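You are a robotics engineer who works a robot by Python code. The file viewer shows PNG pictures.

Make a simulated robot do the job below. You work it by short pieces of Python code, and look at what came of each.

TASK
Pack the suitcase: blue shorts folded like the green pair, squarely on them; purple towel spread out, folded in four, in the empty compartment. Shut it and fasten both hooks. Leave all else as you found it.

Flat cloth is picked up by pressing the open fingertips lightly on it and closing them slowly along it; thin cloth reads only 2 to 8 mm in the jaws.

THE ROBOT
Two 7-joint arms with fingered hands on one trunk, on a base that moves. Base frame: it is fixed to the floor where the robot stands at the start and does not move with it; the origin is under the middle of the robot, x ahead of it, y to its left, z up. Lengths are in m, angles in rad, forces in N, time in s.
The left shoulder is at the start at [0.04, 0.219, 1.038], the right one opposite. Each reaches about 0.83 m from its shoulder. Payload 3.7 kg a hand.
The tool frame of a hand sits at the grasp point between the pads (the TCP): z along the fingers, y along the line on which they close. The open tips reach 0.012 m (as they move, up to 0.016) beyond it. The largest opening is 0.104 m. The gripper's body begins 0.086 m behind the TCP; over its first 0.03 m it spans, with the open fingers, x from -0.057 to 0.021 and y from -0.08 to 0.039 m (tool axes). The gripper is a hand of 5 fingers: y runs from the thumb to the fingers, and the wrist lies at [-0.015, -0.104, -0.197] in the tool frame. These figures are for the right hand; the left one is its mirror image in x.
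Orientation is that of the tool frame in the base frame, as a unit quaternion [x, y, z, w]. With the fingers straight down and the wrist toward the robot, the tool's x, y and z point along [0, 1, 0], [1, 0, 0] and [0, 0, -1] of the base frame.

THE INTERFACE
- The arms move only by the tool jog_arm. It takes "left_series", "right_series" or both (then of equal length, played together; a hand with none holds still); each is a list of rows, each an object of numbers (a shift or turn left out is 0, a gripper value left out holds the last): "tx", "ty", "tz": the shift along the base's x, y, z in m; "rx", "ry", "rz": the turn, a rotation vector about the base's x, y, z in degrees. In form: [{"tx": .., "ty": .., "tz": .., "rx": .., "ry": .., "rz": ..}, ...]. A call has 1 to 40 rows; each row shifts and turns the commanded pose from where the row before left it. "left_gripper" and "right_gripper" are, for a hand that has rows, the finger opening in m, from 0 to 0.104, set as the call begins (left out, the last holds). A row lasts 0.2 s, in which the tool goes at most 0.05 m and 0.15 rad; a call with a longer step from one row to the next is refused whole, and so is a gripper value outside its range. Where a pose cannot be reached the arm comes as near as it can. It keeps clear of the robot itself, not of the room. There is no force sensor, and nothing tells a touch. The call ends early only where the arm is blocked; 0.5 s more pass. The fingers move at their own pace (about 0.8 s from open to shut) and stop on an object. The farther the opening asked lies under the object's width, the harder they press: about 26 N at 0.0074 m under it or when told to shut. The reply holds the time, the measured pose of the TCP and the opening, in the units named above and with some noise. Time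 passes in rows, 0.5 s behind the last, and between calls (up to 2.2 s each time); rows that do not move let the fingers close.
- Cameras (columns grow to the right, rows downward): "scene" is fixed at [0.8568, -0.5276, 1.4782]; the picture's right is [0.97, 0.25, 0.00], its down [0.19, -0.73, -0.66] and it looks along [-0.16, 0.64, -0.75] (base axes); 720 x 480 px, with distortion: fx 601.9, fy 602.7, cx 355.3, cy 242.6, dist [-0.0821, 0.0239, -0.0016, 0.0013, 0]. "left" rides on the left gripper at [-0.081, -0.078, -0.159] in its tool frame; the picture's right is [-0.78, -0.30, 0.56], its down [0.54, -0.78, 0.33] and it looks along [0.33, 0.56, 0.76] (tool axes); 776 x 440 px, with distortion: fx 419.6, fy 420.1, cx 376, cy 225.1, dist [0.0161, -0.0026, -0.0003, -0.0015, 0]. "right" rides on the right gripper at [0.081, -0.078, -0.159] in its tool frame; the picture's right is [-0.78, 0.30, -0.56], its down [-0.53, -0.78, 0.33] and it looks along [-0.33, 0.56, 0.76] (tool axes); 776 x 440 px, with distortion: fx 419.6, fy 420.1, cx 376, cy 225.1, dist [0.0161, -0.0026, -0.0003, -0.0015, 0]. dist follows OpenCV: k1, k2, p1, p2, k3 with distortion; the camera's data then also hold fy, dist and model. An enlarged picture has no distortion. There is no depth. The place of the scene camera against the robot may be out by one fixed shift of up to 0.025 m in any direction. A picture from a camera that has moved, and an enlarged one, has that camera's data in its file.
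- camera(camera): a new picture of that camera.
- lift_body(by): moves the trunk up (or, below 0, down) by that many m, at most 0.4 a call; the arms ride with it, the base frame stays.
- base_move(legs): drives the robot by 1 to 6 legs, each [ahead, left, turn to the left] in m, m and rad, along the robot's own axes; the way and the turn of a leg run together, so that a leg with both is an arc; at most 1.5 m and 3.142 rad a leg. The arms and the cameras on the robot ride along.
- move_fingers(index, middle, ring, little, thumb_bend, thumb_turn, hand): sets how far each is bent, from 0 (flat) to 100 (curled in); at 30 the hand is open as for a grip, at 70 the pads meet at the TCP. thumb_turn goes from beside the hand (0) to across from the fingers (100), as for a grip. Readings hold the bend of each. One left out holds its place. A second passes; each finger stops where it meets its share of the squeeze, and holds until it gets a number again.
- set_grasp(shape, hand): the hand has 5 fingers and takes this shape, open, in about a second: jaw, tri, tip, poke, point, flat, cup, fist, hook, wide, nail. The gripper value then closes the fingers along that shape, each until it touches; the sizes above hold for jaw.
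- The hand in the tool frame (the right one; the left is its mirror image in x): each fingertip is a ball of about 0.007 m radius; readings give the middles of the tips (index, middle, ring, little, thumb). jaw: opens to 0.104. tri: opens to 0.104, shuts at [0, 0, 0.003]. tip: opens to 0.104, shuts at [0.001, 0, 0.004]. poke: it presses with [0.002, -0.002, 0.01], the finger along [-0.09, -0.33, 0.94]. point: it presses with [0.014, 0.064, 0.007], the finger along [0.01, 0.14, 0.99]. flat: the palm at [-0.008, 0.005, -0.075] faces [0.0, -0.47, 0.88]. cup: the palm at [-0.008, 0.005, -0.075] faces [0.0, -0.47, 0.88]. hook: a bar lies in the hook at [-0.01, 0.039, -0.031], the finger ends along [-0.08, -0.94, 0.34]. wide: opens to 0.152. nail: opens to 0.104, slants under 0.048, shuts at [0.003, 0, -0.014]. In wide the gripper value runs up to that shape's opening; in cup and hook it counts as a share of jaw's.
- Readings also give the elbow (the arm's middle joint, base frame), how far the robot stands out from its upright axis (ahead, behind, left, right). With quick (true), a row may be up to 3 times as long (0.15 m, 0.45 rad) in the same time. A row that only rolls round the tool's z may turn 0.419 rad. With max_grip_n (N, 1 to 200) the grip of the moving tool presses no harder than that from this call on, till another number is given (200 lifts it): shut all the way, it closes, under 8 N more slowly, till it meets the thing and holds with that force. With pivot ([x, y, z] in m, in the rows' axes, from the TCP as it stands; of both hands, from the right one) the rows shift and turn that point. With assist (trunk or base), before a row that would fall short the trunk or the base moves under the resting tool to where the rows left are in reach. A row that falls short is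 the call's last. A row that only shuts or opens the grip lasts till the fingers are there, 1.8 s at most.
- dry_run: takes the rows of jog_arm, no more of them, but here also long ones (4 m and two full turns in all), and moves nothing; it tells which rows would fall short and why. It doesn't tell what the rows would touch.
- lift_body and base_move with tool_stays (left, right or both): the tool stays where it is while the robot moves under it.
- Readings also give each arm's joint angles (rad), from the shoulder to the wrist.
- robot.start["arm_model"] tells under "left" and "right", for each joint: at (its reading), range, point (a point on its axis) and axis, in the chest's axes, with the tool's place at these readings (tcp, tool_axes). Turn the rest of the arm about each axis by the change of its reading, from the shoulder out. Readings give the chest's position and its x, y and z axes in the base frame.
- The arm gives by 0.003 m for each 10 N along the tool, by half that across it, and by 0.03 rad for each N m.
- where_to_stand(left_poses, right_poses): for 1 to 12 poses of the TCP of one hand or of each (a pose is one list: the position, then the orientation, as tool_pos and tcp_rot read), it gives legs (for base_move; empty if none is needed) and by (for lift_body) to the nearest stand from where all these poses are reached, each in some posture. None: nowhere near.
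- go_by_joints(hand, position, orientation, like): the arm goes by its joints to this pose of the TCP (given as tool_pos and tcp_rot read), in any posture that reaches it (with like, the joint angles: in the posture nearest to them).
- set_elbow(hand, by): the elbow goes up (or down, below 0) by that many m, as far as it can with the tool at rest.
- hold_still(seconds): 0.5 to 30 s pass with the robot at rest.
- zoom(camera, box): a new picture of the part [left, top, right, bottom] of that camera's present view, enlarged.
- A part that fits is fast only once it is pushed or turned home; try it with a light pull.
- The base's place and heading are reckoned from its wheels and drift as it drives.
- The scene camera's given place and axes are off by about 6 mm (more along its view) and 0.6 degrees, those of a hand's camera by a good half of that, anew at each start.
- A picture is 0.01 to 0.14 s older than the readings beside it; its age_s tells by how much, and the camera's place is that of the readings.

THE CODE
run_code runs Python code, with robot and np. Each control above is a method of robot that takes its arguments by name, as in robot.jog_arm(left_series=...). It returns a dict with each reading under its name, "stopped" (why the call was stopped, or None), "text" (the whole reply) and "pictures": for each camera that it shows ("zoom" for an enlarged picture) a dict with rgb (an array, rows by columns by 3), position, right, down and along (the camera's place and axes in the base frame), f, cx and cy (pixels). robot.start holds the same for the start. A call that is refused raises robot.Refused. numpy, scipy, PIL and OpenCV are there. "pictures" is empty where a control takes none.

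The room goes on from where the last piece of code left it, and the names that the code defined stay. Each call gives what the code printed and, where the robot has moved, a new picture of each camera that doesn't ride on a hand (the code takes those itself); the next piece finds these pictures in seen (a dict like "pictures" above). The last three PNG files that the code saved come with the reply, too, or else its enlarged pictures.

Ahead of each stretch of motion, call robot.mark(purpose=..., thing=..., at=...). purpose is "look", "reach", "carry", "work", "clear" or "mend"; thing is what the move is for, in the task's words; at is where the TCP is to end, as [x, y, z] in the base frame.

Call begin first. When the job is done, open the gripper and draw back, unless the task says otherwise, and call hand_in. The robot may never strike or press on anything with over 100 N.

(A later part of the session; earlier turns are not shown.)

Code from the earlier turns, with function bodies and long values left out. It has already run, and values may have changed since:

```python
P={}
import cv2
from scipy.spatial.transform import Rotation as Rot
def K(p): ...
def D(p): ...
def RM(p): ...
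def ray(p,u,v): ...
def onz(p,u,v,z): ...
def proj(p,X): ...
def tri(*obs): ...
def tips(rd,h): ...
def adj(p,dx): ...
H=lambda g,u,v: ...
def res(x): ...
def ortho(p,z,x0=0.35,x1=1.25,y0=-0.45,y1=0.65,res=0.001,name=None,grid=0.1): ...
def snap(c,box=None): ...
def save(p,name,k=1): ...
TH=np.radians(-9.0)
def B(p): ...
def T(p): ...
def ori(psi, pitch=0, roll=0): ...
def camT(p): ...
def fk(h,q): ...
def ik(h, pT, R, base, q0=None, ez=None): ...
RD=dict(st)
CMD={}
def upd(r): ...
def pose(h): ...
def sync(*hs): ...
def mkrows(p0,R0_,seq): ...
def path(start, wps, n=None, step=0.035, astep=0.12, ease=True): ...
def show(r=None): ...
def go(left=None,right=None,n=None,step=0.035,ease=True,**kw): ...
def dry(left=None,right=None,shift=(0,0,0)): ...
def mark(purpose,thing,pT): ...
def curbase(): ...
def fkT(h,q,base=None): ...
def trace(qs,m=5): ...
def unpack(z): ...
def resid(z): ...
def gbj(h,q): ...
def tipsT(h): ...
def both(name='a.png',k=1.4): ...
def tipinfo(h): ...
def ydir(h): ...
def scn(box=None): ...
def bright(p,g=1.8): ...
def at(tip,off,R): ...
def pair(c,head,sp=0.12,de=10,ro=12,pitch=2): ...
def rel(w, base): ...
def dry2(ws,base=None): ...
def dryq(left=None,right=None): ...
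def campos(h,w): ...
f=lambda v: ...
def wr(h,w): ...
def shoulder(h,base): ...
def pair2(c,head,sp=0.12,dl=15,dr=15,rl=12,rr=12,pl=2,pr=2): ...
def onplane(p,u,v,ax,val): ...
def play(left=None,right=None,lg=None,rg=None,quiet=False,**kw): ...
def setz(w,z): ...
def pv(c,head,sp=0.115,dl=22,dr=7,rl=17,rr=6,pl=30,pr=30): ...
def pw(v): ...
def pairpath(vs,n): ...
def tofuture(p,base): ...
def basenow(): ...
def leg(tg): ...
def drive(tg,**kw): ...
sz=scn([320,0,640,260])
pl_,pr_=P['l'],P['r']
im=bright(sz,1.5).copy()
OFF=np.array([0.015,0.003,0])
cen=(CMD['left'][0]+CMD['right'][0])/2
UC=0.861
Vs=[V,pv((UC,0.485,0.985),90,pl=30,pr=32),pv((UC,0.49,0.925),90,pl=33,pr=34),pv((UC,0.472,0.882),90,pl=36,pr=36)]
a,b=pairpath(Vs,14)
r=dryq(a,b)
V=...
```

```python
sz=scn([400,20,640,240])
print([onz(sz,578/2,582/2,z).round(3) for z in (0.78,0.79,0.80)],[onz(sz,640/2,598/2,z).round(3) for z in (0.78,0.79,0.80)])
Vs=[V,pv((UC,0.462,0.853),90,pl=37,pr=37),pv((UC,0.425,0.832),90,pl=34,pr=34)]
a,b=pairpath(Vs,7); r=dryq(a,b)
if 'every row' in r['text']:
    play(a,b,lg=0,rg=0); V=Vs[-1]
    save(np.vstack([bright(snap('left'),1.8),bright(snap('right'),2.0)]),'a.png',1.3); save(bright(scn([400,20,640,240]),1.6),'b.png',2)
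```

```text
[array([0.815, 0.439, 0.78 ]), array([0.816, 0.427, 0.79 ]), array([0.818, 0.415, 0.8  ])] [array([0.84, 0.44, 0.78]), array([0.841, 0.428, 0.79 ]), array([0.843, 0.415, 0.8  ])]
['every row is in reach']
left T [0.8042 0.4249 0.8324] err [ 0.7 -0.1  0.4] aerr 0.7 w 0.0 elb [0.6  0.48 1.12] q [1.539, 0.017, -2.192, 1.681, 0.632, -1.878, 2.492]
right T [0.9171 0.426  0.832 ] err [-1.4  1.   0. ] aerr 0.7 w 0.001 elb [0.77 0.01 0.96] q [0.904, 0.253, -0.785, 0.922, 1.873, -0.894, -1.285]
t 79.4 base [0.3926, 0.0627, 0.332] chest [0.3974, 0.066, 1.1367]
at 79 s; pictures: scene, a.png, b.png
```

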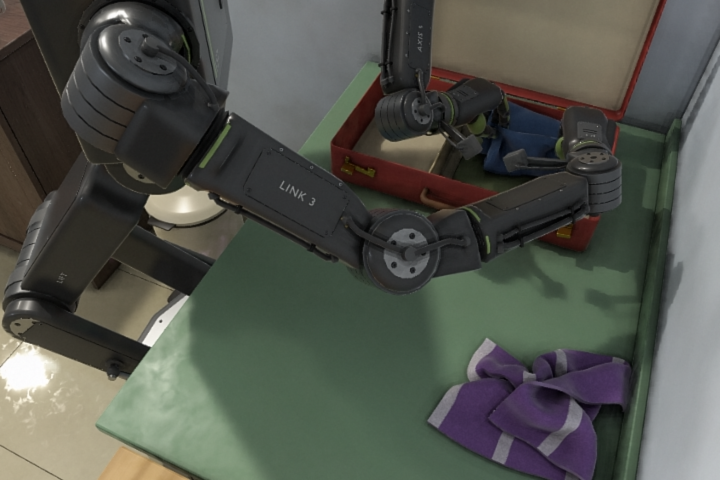

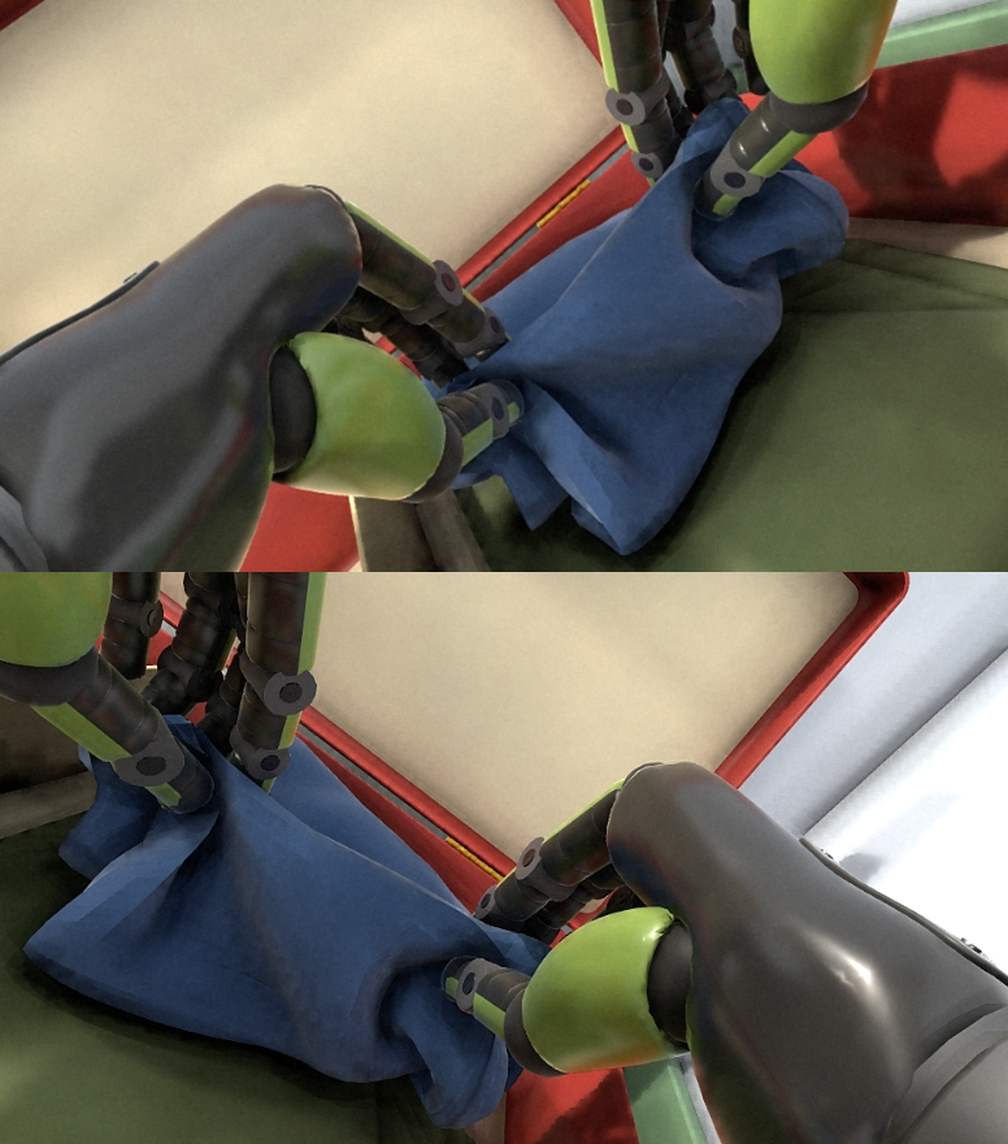

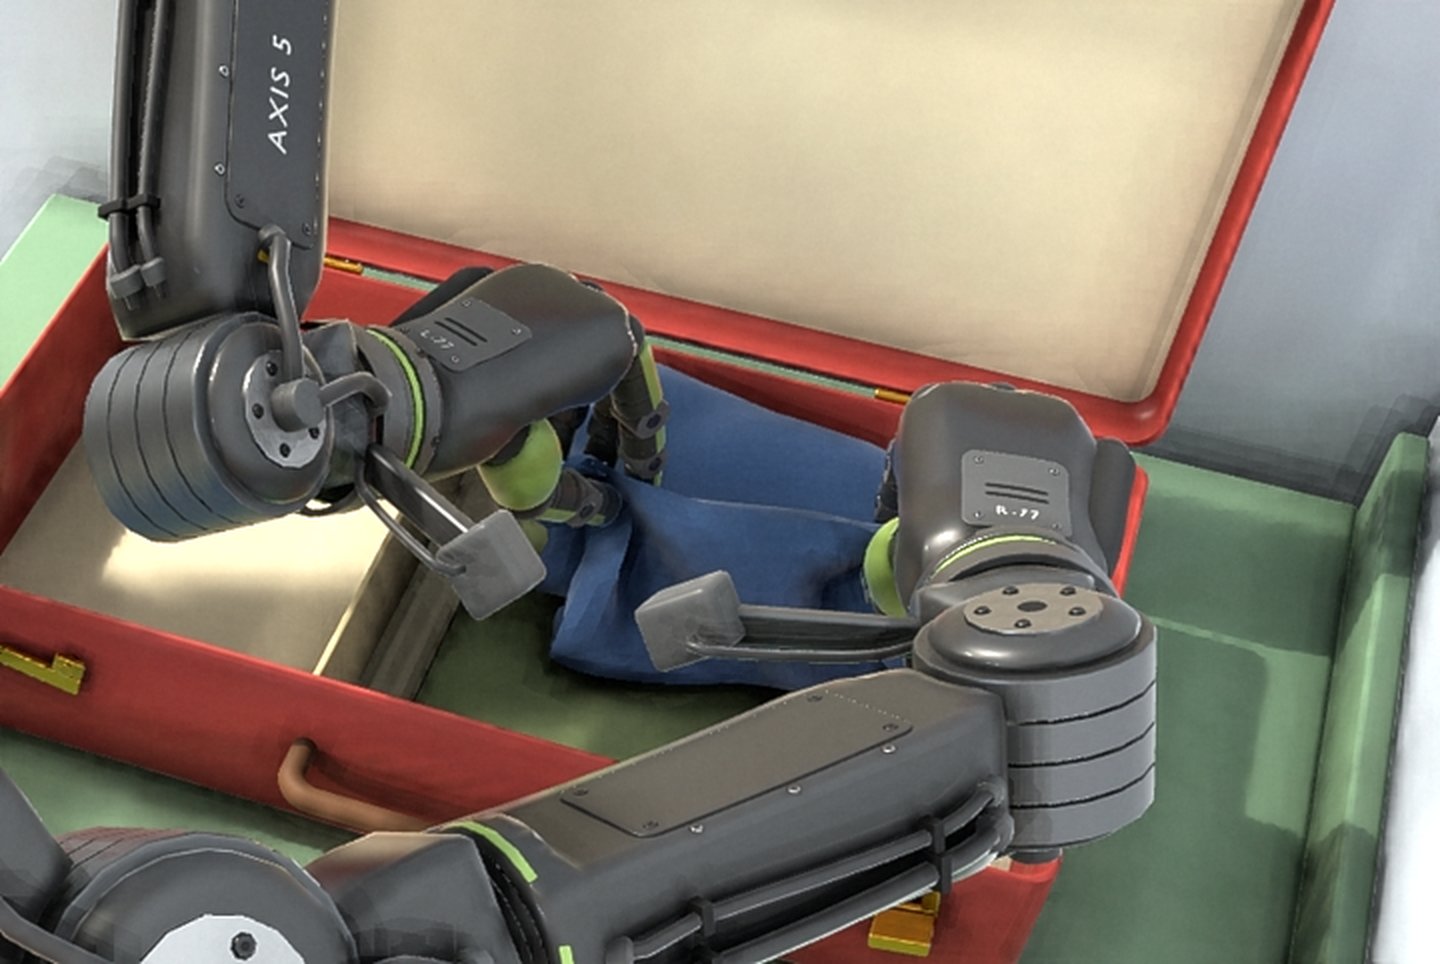

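```python
Vs=[V,pv((UC,0.395,0.823),90,pl=31,pr=31),pv((UC,0.368,0.812),90,pl=27,pr=27)]
a,b=pairpath(Vs,6); r=dryq(a,b)
if 'every row' in r['text']:
    play(a,b,lg=0,rg=0); V=Vs[-1]
    P['l']=camT(snap('left'));P['r']=camT(snap('right'))
    save(np.vstack([bright(P['l'],1.8),bright(P['r'],2.0)]),'a.png',1.3); save(bright(scn([400,20,640,240]),1.6),'b.png',2)
```

```text
['every row is in reach']
left T [0.8044 0.3682 0.813 ] err [0.9 0.2 1. ] aerr 0.6 w 0.0 elb [0.6  0.46 1.07] q [1.395, -0.017, -2.035, 1.635, 0.56, -1.922, 2.456]
right T [0.9179 0.3672 0.8116] err [-0.6 -0.8 -0.4] aerr 0.5 w 0.001 elb [ 0.78 -0.03  0.96] q [0.86, 0.401, -0.834, 1.084, 1.808, -0.918, -1.147]
t 81.0 base [0.3926, 0.0627, 0.332] chest [0.3975, 0.0649, 1.1379]
at 81 s; pictures: scene, a.png, b.png
```

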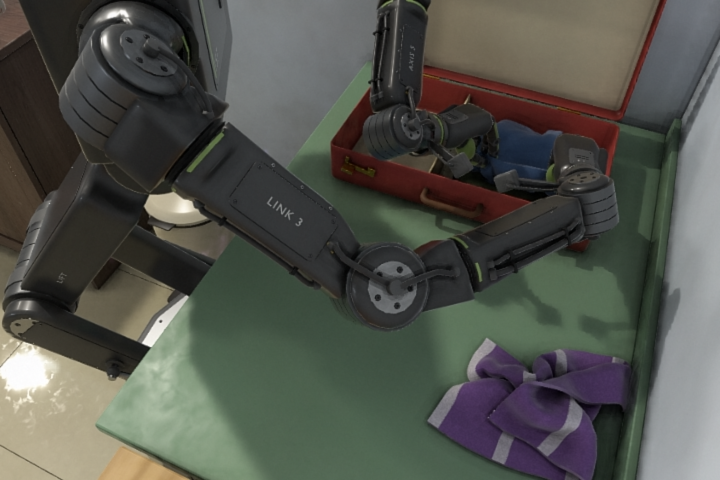

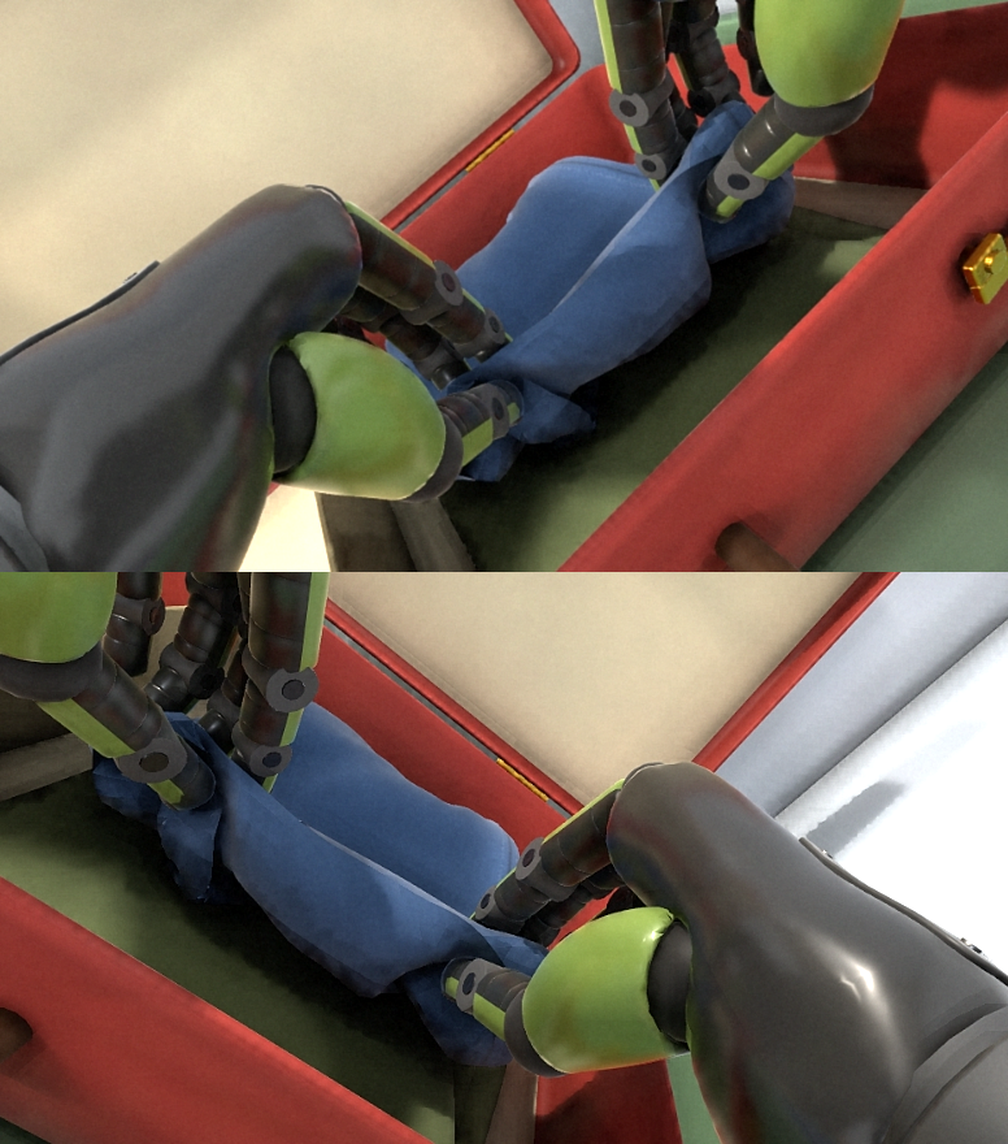

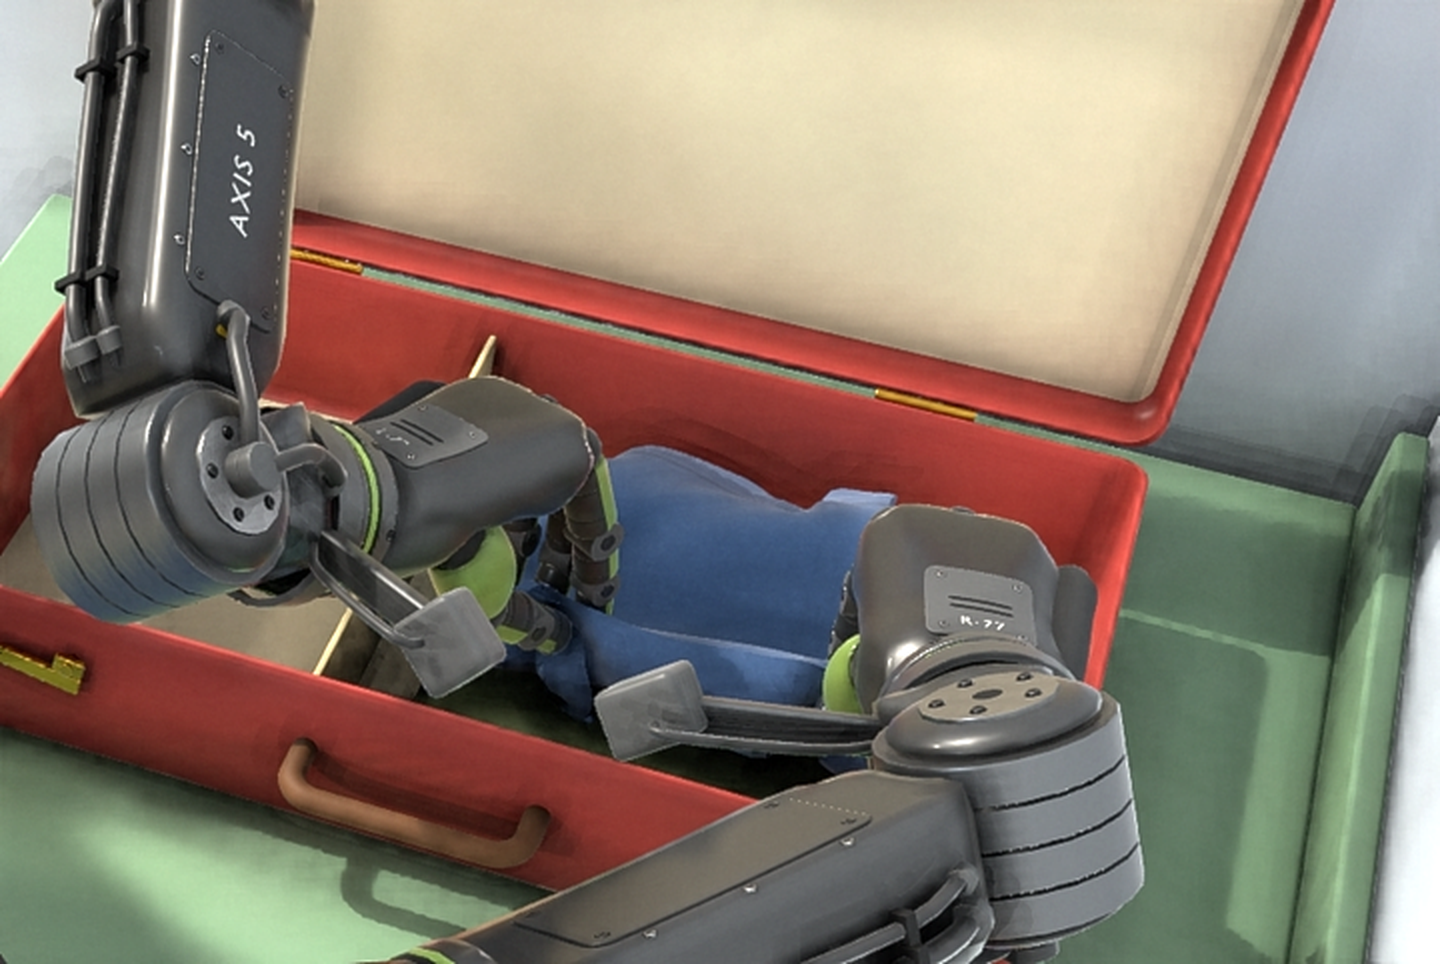

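```python
zs=scn([480,100,580,167]); zl=camT(snap('left',[280,90,520,290])); zr=camT(snap('right',[200,80,440,260]))
save(bright(zs,1.8),'a.png',2); save(np.vstack([bright(zl,2.2),bright(zr,2.2)]),'b.png',1.5)
```

```text
at 81 s; pictures: a.png, b.png
```

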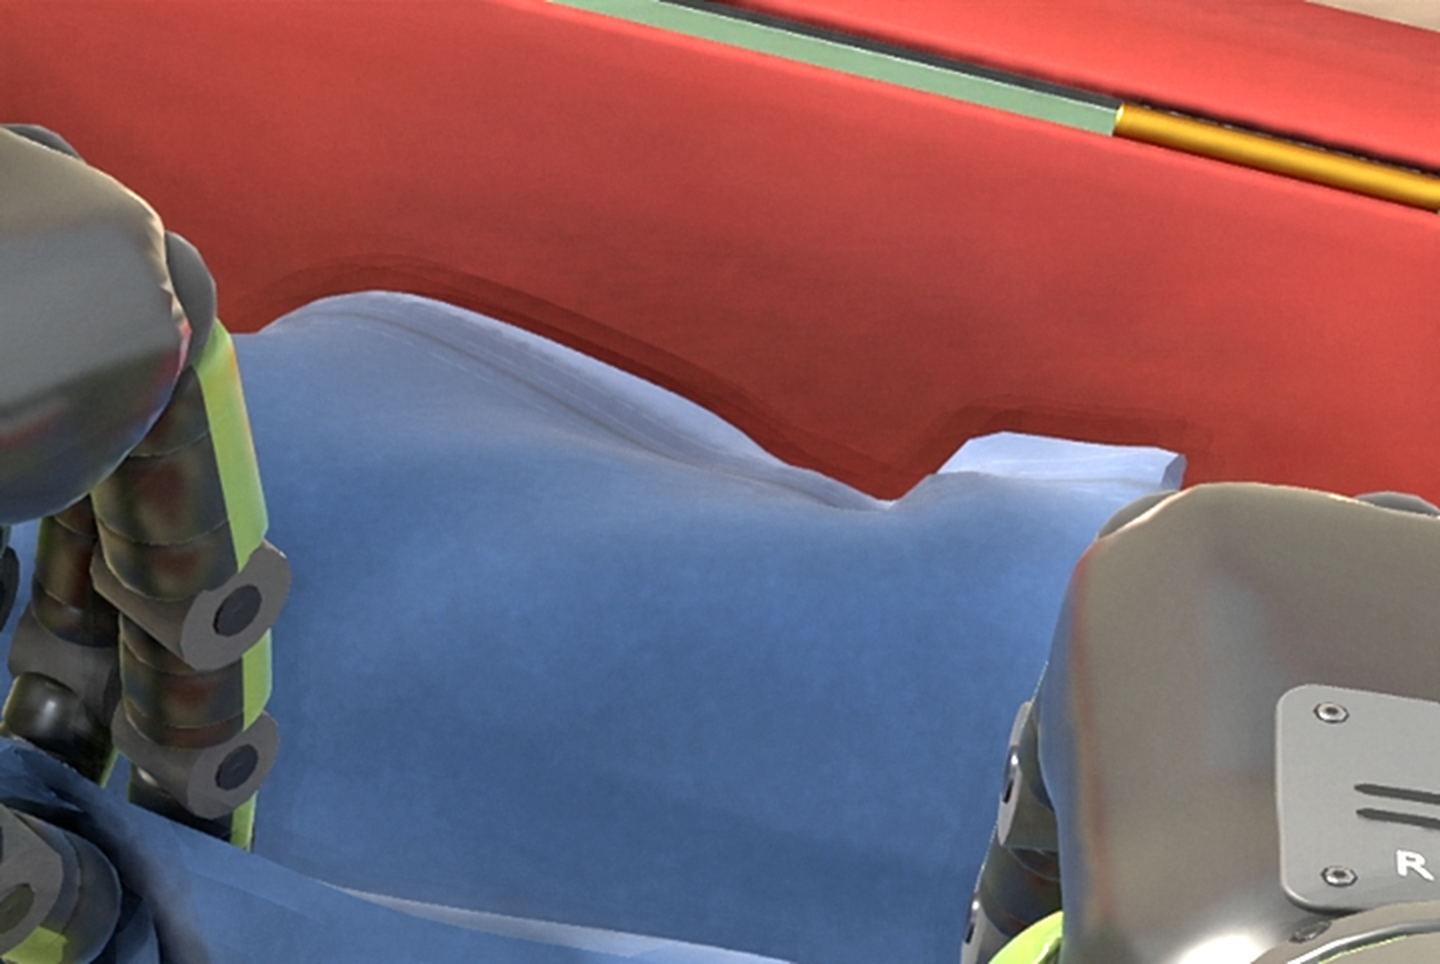

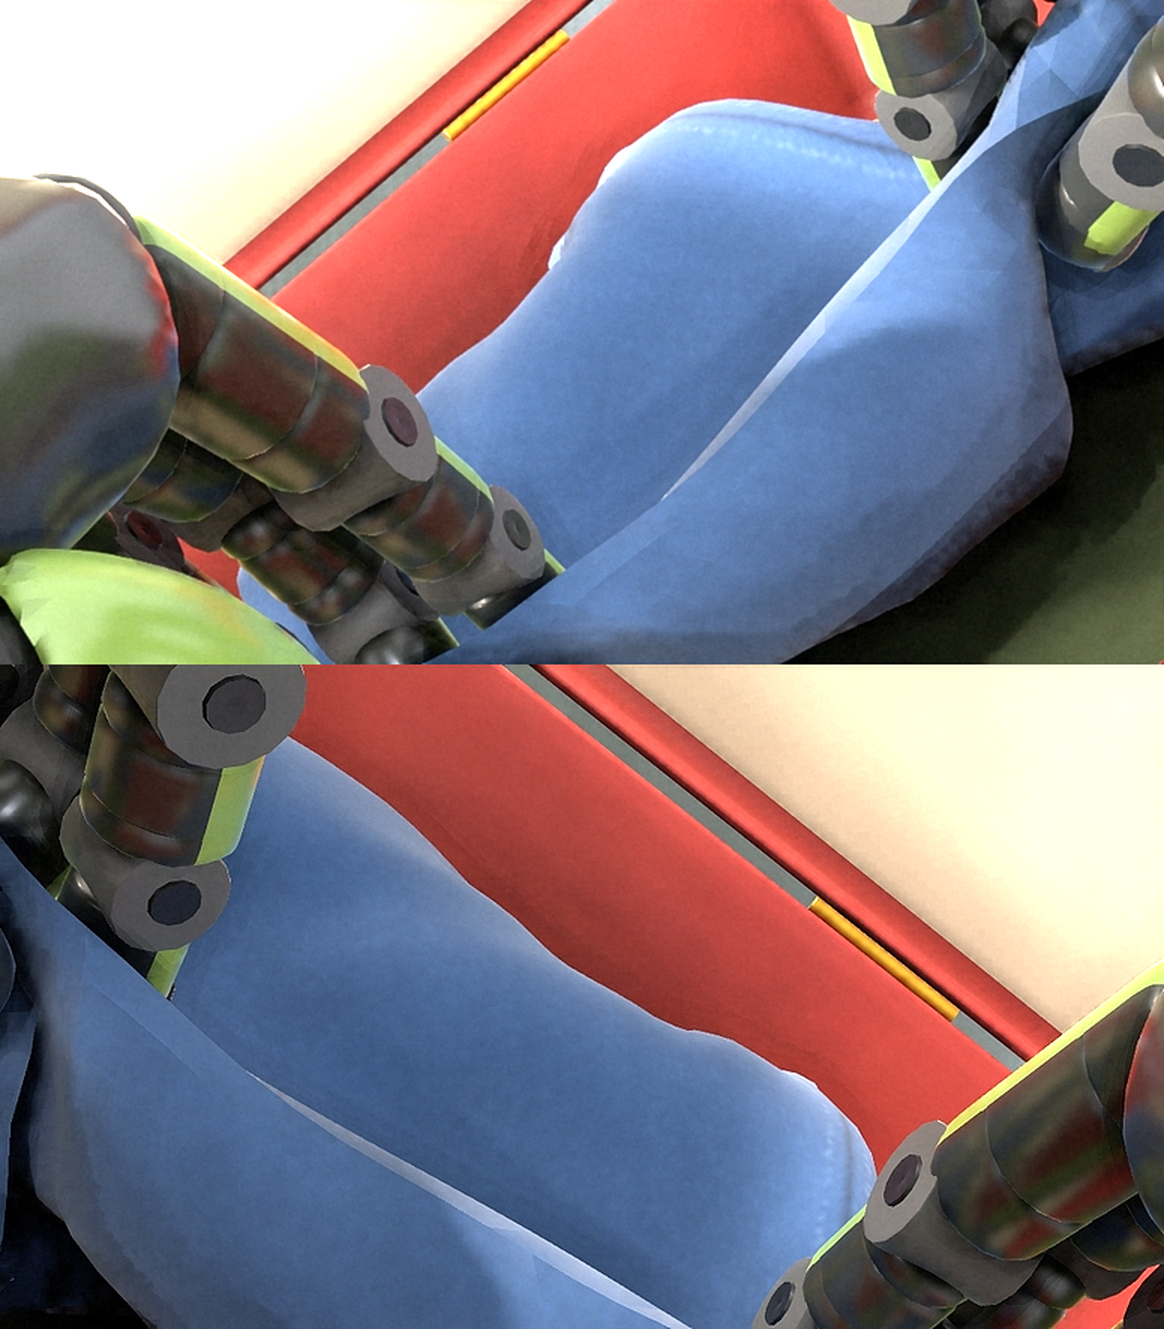

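```python
for nme,(u,v) in dict(bandR=(1005,433),bandR2=(1183,456),dip=(885,500),hump=(385,291)).items():
    print(nme,[onz(zs,u/2,v/2,z).round(3) for z in (0.77,0.785,0.80)])
def shiftcam(p): q=dict(p); q['position']=np.array(p['position'])+OFF; return q
print('band corner',tri((zs,1005/2,433/2),(shiftcam(zl),553/1.5,248/1.5)),tri((zs,1183/2,456/2),(shiftcam(zl),620/1.5,152/1.5)))
print('hinge check',tri((zs,1118/2,120/2),(shiftcam(zl),447/1.5,137/1.5),(shiftcam(zr),815/1.5,(903-664)/1.5)))
print('hinge lr',tri((zl,447/1.5,137/1.5),(zr,815/1.5,(903-664)/1.5)),onz(zs,1118/2,120/2,0.825))
print('shoulder',tri((shiftcam(zl),690/1.5,110/1.5),(shiftcam(zr),835/1.5,(1105-664)/1.5)))
```

```text
bandR [array([0.901, 0.557, 0.77 ]), array([0.902, 0.537, 0.785]), array([0.902, 0.516, 0.8  ])]
bandR2 [array([0.924, 0.562, 0.77 ]), array([0.924, 0.541, 0.785]), array([0.924, 0.52 , 0.8  ])]
dip [array([0.89 , 0.537, 0.77 ]), array([0.89 , 0.517, 0.785]), array([0.891, 0.497, 0.8  ])]
hump [array([0.819, 0.554, 0.77 ]), array([0.821, 0.534, 0.785]), array([0.823, 0.513, 0.8  ])]
band corner (array([0.9023, 0.5267, 0.7918]), [0.0005, 0.0005]) (array([0.9242, 0.5103, 0.8063]), [0.0011, 0.0011])
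hinge check (array([0.9048, 0.5589, 0.8182]), [0.0019, 0.0022, 0.003])
hinge lr (array([0.891 , 0.5578, 0.8171]), [0.0024, 0.0024]) [0.903335   0.55038434 0.825     ]
shoulder (array([0.9211, 0.4536, 0.8244]), [0.0015, 0.0015])
at 81 s; pictures: none, as the robot has not moved
```

```python
mark('mend','blue shorts, straighten the waist',(UC,0.372,0.865))
Vs=[V,pv((UC,0.368,0.84),90,pl=20,pr=20),pv((UC,0.372,0.865),90,pl=14,pr=14)]
a,b=pairpath(Vs,6); r=dryq(a,b)
def look3(box=[440,70,620,190]):
    P['l']=camT(snap('left'));P['r']=camT(snap('right')); P['s']=scn(box)
    save(np.vstack([bright(P['l'],1.8),bright(P['r'],2.0)]),'a.png',1.3); save(bright(P['s'],1.6),'b.png',2)
if 'every row' in r['text']:
    play(a,b,lg=0,rg=0); V=Vs[-1]; look3()
```

```text
['every row is in reach']
left T [0.8046 0.3715 0.8651] err [ 1.1 -0.5  0.1] aerr 0.7 w 0.0 elb [0.58 0.51 1.11] q [1.494, 0.15, -1.855, 1.813, 0.682, -1.84, 2.424]
right T [0.9181 0.3722 0.8643] err [-0.4  0.2 -0.7] aerr 0.3 w 0.001 elb [ 0.81 -0.02  1.  ] q [1.075, 0.401, -0.976, 1.138, 1.634, -1.047, -0.771]
t 82.7 base [0.3926, 0.0627, 0.332] chest [0.3976, 0.0658, 1.1365]
at 83 s; pictures: scene, a.png, b.png
```

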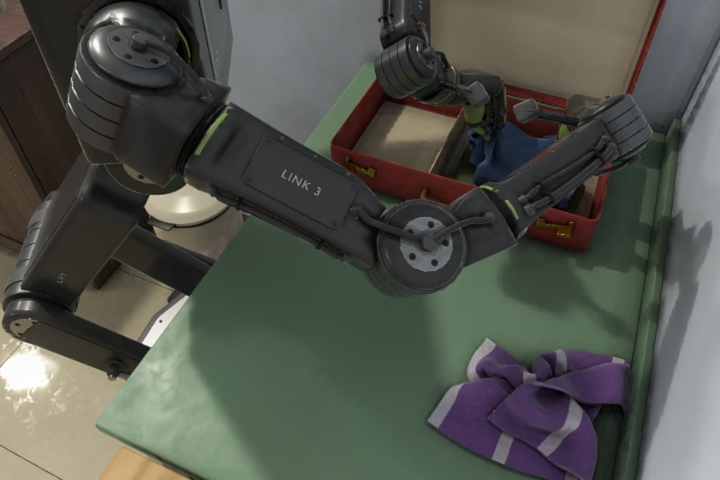

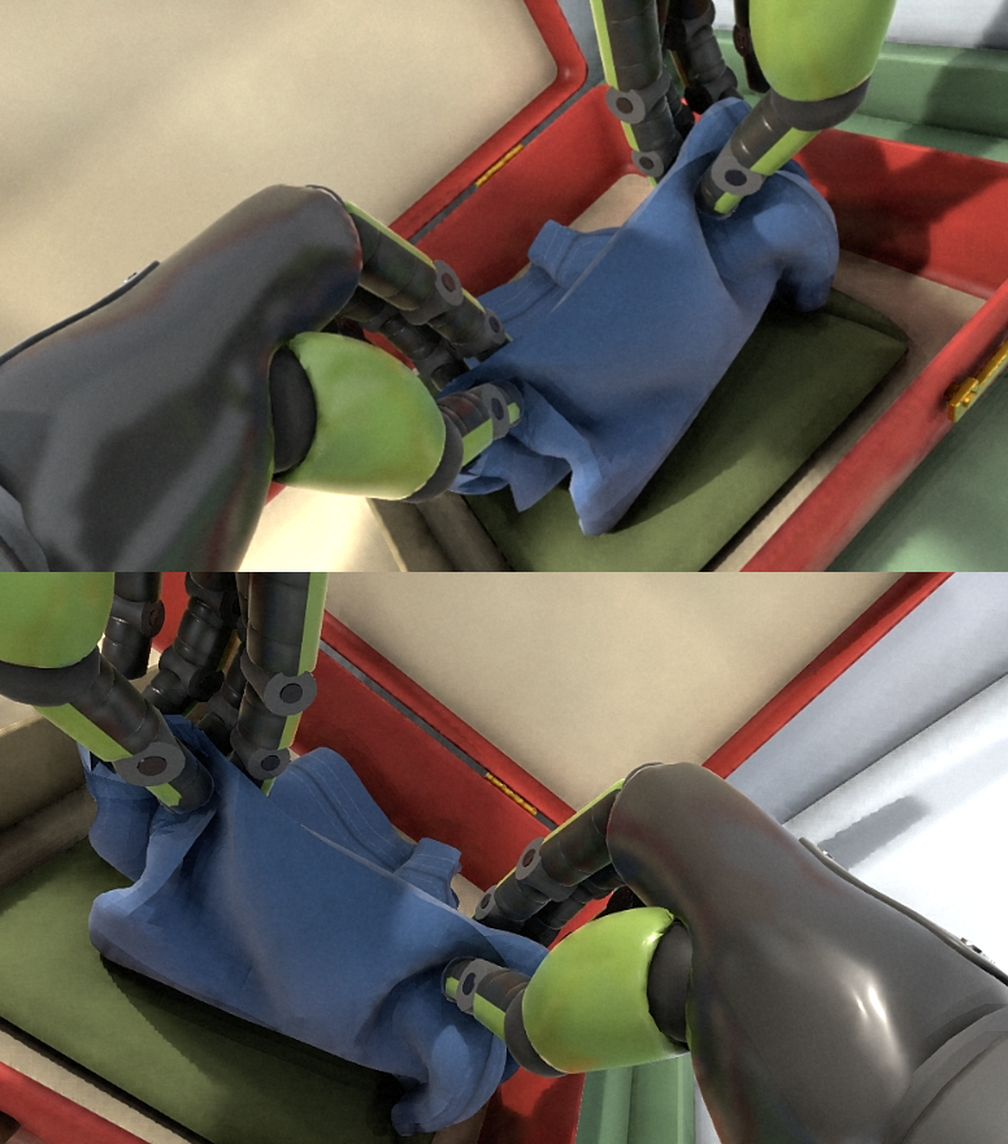

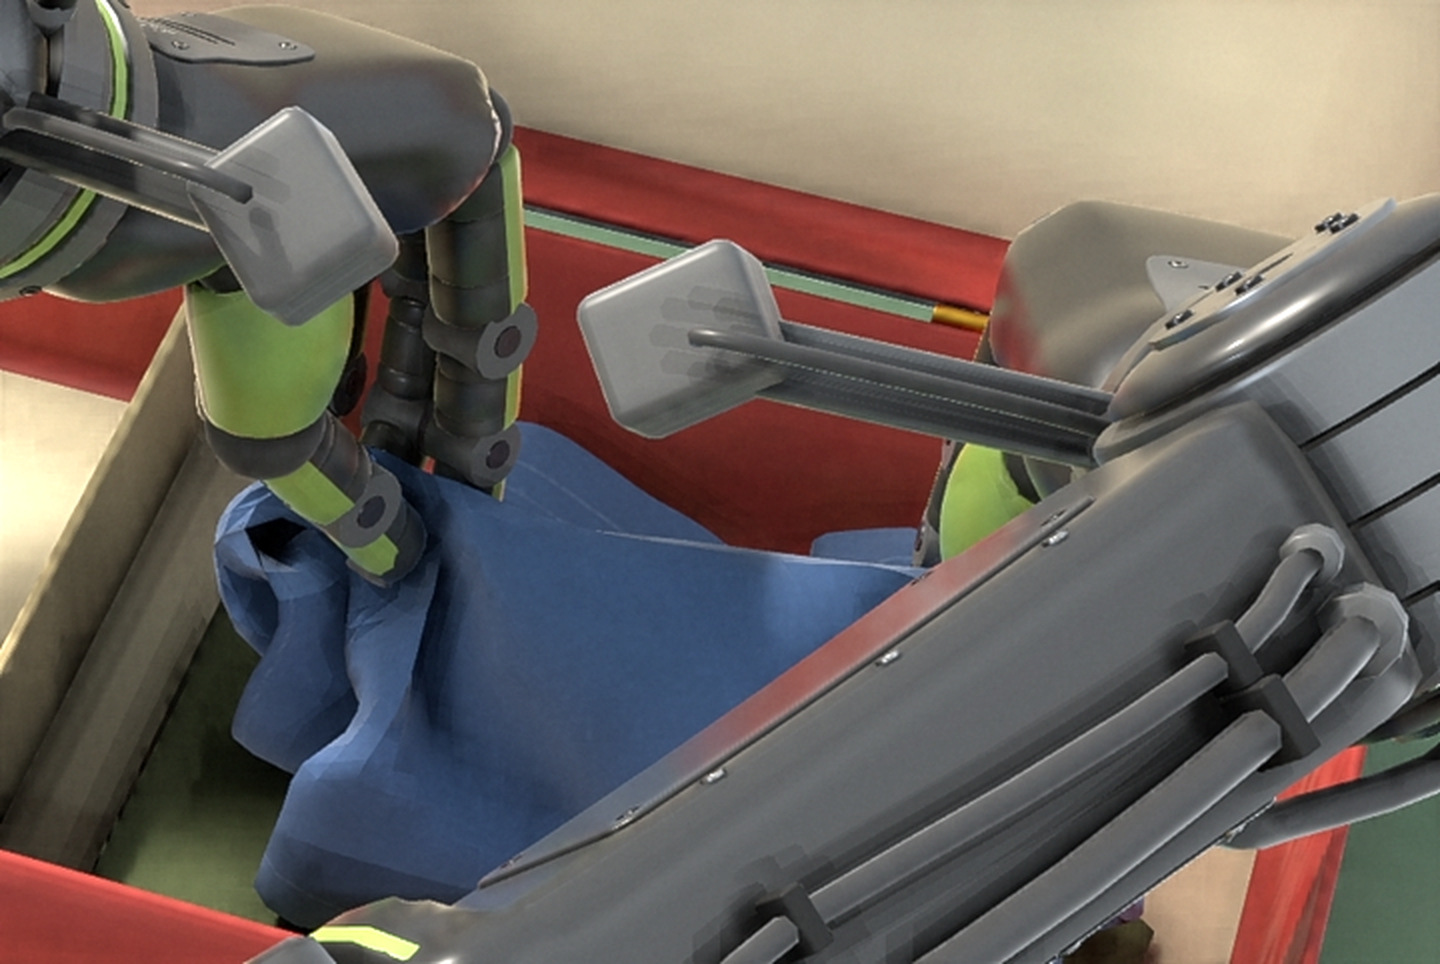

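```python
pl_,pr_,ps_=shiftcam(P['l']),shiftcam(P['r']),P['s']
print('band corner',tri((pl_,548/1.3,220/1.3),(pr_,425/1.3,(838-572)/1.3)),tri((pl_,548/1.3,220/1.3),(ps_,815/2,535/2)))
print('band corner2',tri((pl_,575/1.3,230/1.3),(pr_,460/1.3,(850-572)/1.3)))
print('leg knee',tri((pl_,590/1.3,533/1.3),(ps_,262/2,885/2)),tri((pr_,92/1.3,(945-572)/1.3),(ps_,262/2,885/2)))
print('band hump',tri((pr_,322/1.3,(748-572)/1.3),(ps_,530/2,423/2)))
for z in(0.755,0.765,0.775): print(z,'green crease far',onz(pl_,907/1.3,342/1.3,z).round(3),'near',onz(pl_,722/1.3,552/1.3,z).round(3),'r',onz(pr_,0,(1020-572)/1.3,z).round(3))
save(np.vstack([bright(snap('left',[300,130,720,440]),2.6),bright(snap('right',[30,100,450,440]),2.6)]),'a.png',1.6)
```

```text
band corner (array([0.892 , 0.4337, 0.8513]), [0.0048, 0.0048]) (array([0.8961, 0.448 , 0.8397]), [0.0044, 0.0044])
band corner2 (array([0.9111, 0.4594, 0.8239]), [0.0047, 0.0047])
leg knee (array([0.8091, 0.3558, 0.7793]), [0.0005, 0.0005]) (array([0.8138, 0.3485, 0.7837]), [0.0046, 0.0046])
band hump (array([0.8332, 0.4425, 0.8459]), [0.0022, 0.0022])
0.755 green crease far [0.97  0.325 0.755] near [0.845 0.322 0.755] r [0.81  0.321 0.755]
0.765 green crease far [0.964 0.322 0.765] near [0.844 0.319 0.765] r [0.813 0.318 0.765]
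0.775 green crease far [0.958 0.32  0.775] near [0.843 0.317 0.775] r [0.815 0.316 0.775]
at 83 s; pictures: a.png
```

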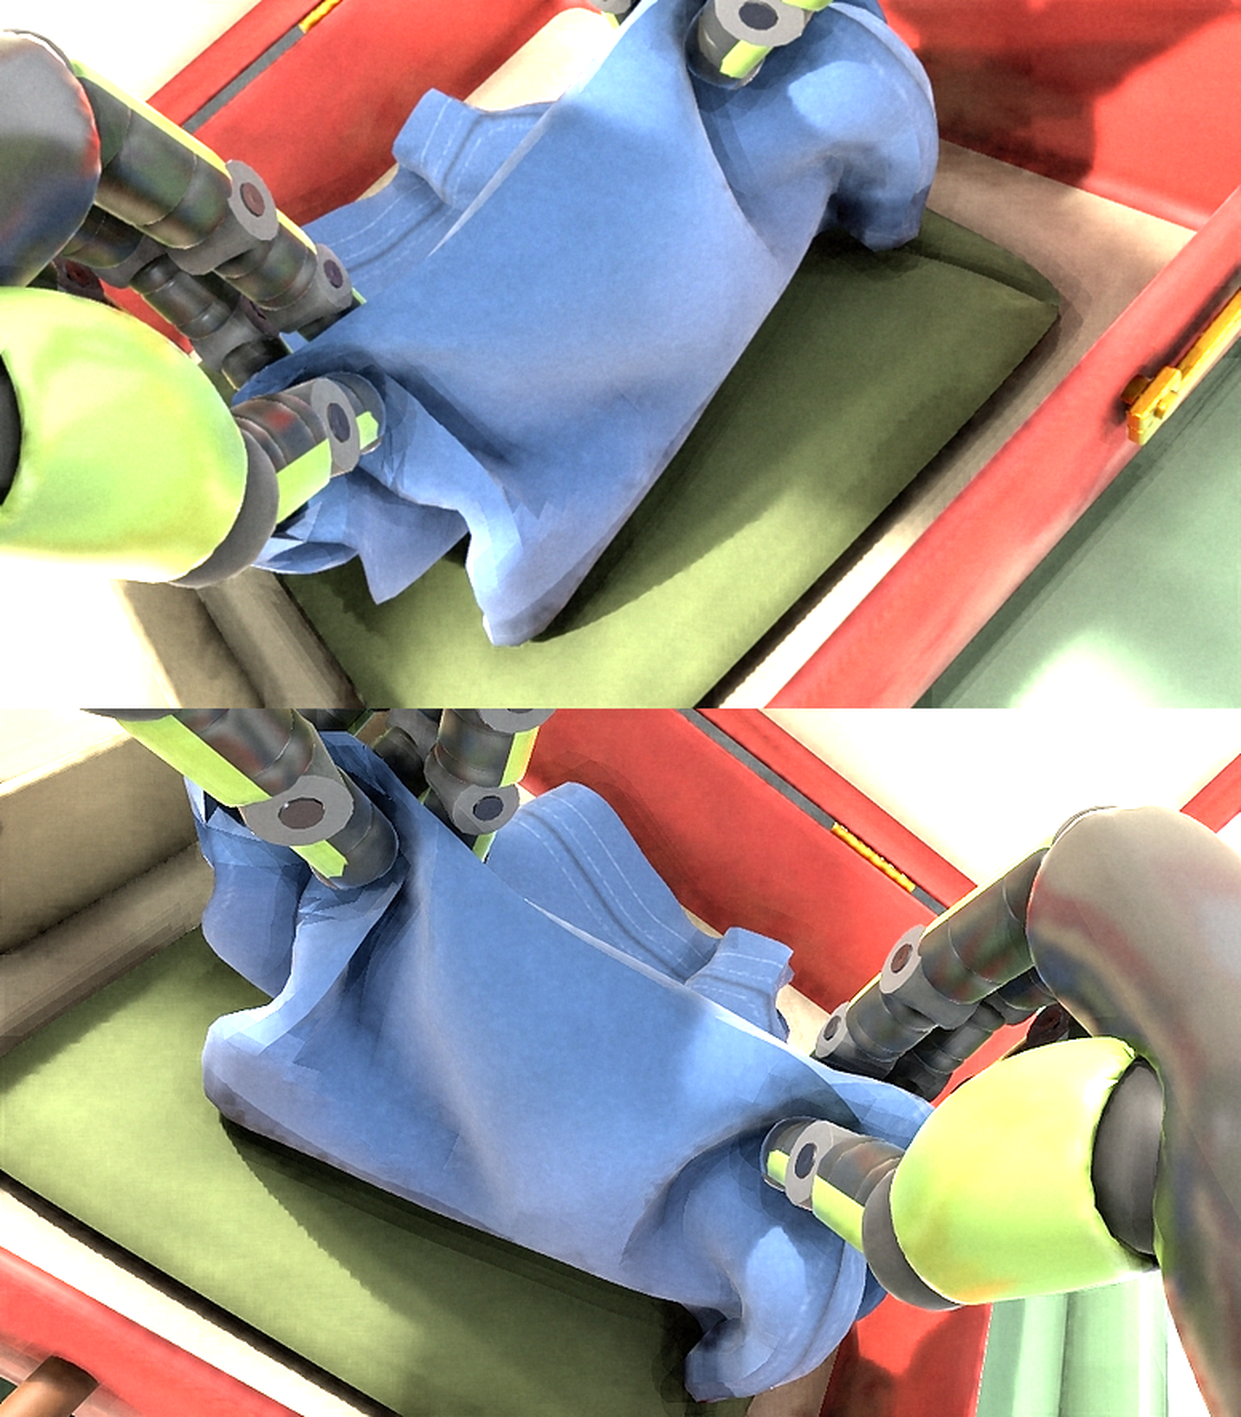

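```python
Vs=[V,pv((UC,0.41,0.895),90,pl=15,pr=15),pv((UC,0.445,0.905),90,pl=24,pr=24),pv((UC,0.465,0.895),90,pl=36,pr=38)]
a,b=pairpath(Vs,9); r=dryq(a,b)
if 'every row' in r['text']:
    play(a,b,lg=0,rg=0); V=Vs[-1]; look3()
```

```text
['every row is in reach']
left T [0.8045 0.4649 0.8955] err [ 1.  -0.1  0.5] aerr 0.5 w 0.0 elb [0.57 0.53 1.14] q [1.593, 0.202, -2.042, 1.813, 0.531, -1.937, 2.293]
right T [0.9173 0.4657 0.8942] err [-1.2  0.7 -0.8] aerr 0.3 w 0.0009 elb [0.78 0.04 0.98] q [0.993, 0.188, -0.766, 0.911, 1.854, -0.874, -1.206]
t 85.5 base [0.3926, 0.0627, 0.332] chest [0.3977, 0.0662, 1.136]
at 86 s; pictures: scene, a.png, b.png
```

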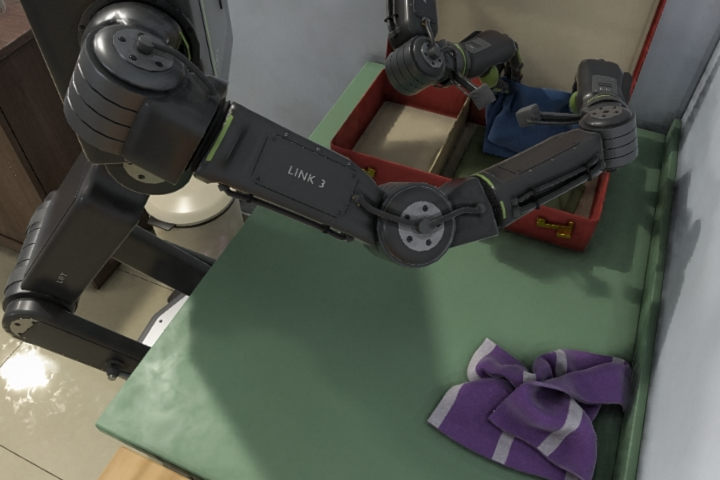

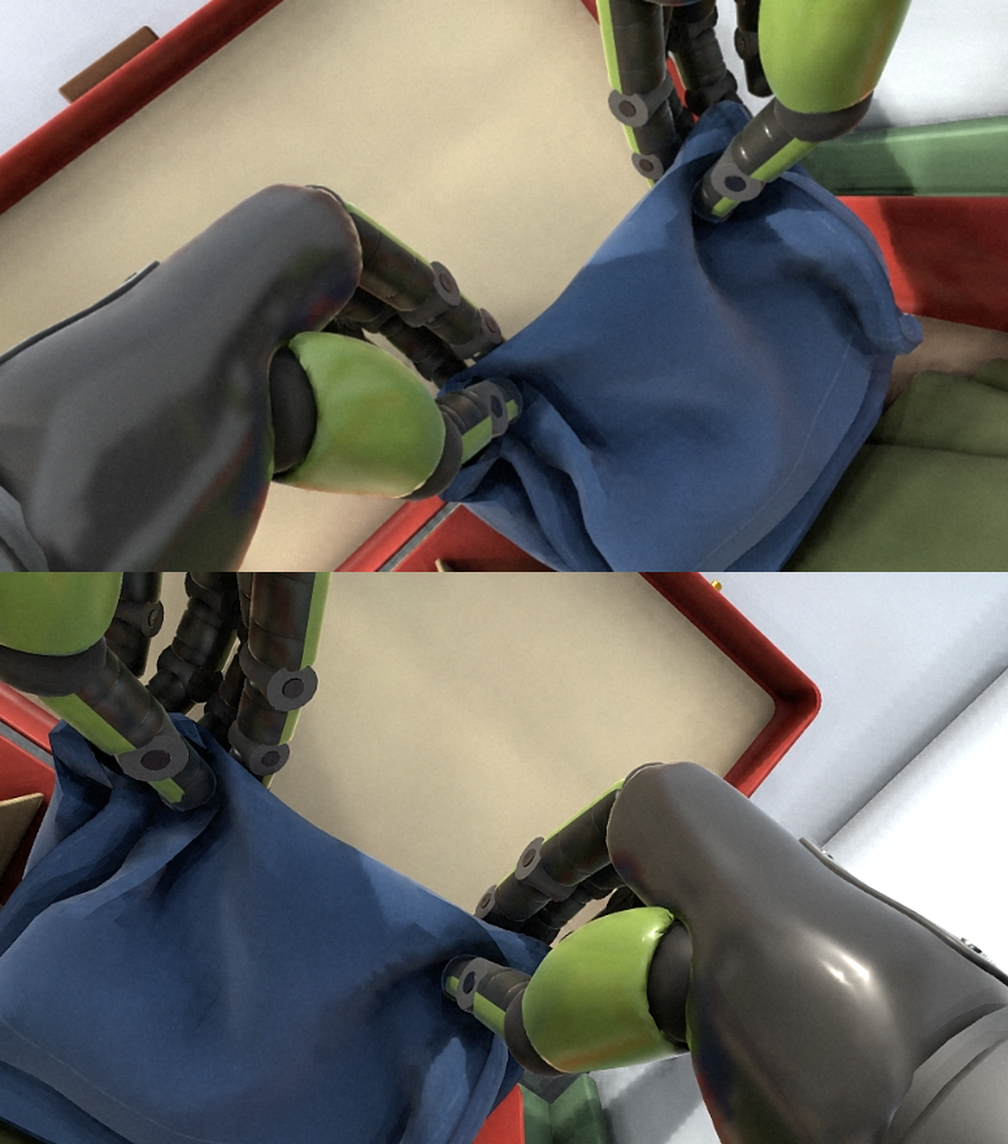

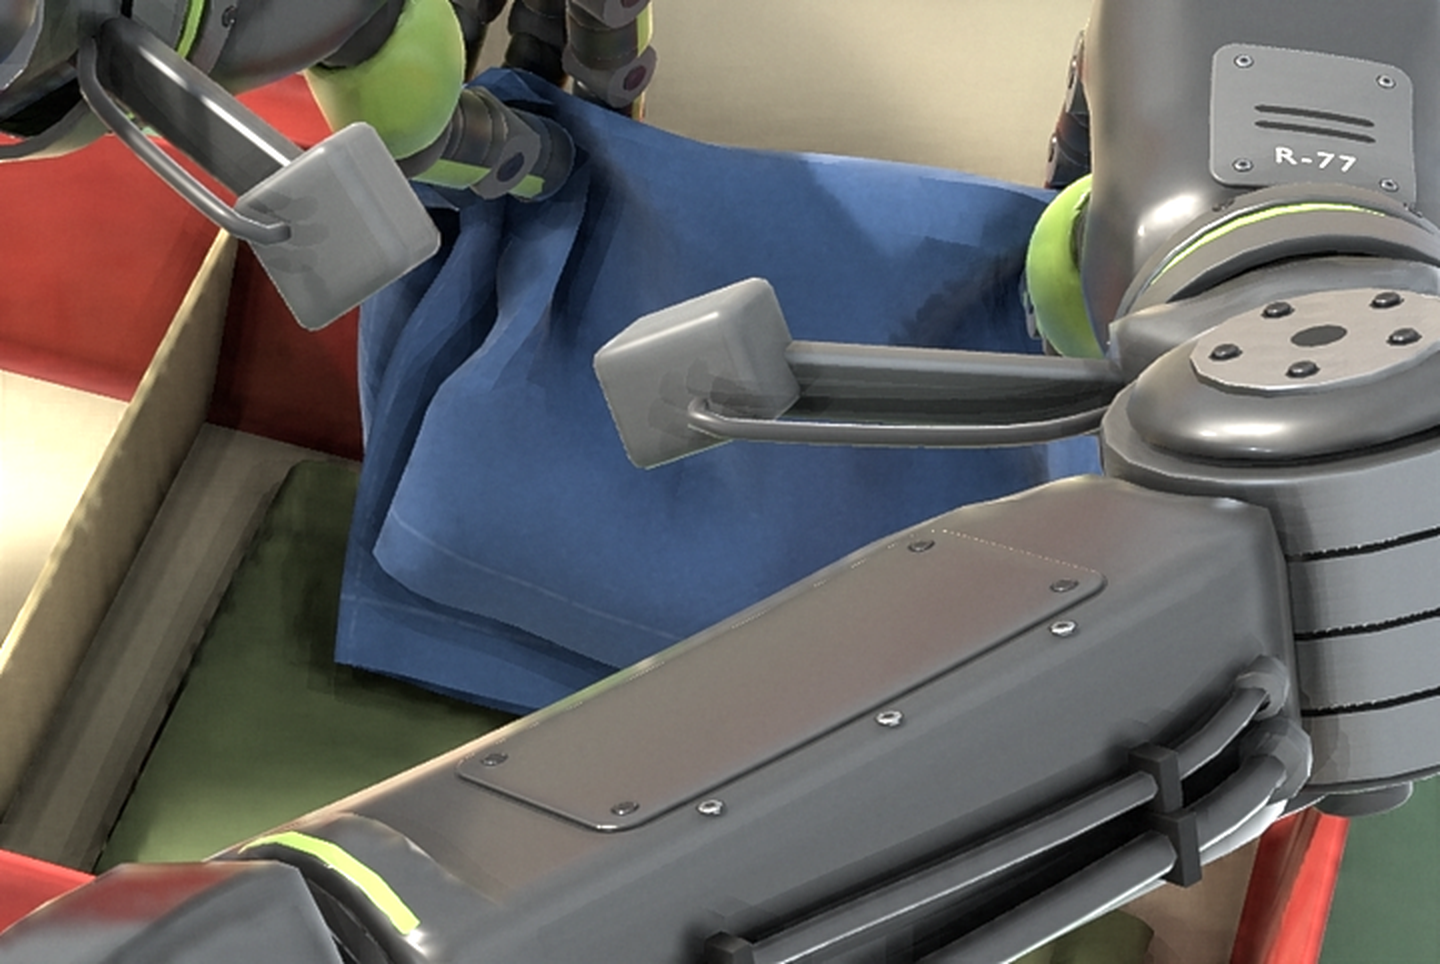

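```python
print([onz(P['s'],337/2,661/2,z).round(3) for z in (0.77,0.78,0.79)])
mark('carry','blue shorts',(UC,0.352,0.818))
Vs=[V,pv((UC,0.468,0.872),90,pl=38,pr=40),pv((UC,0.44,0.858),90,pl=34,pr=36),pv((UC,0.395,0.838),90,pl=24,pr=24),pv((UC,0.355,0.818),90,pl=16,pr=16)]
a,b=pairpath(Vs,13); r=dryq(a,b)
if 'every row' in r['text']:
    play(a,b,lg=0,rg=0); V=Vs[-1]; look3([440,90,620,210])
```

```text
[array([0.802, 0.445, 0.77 ]), array([0.804, 0.433, 0.78 ]), array([0.805, 0.421, 0.79 ])]
['every row is in reach']
left T [0.8049 0.3555 0.8188] err [1.4 0.5 0.8] aerr 0.8 w 0.0 elb [0.58 0.49 1.07] q [1.386, 0.07, -1.915, 1.71, 0.593, -1.845, 2.461]
right T [0.918  0.3557 0.8181] err [-0.5  0.7  0.1] aerr 0.8 w 0.0009 elb [ 0.79 -0.03  0.98] q [0.956, 0.421, -0.925, 1.122, 1.662, -0.995, -0.909]
t 89.1 base [0.3926, 0.0627, 0.332] chest [0.3974, 0.0651, 1.1374]
at 89 s; pictures: scene, a.png, b.png
```

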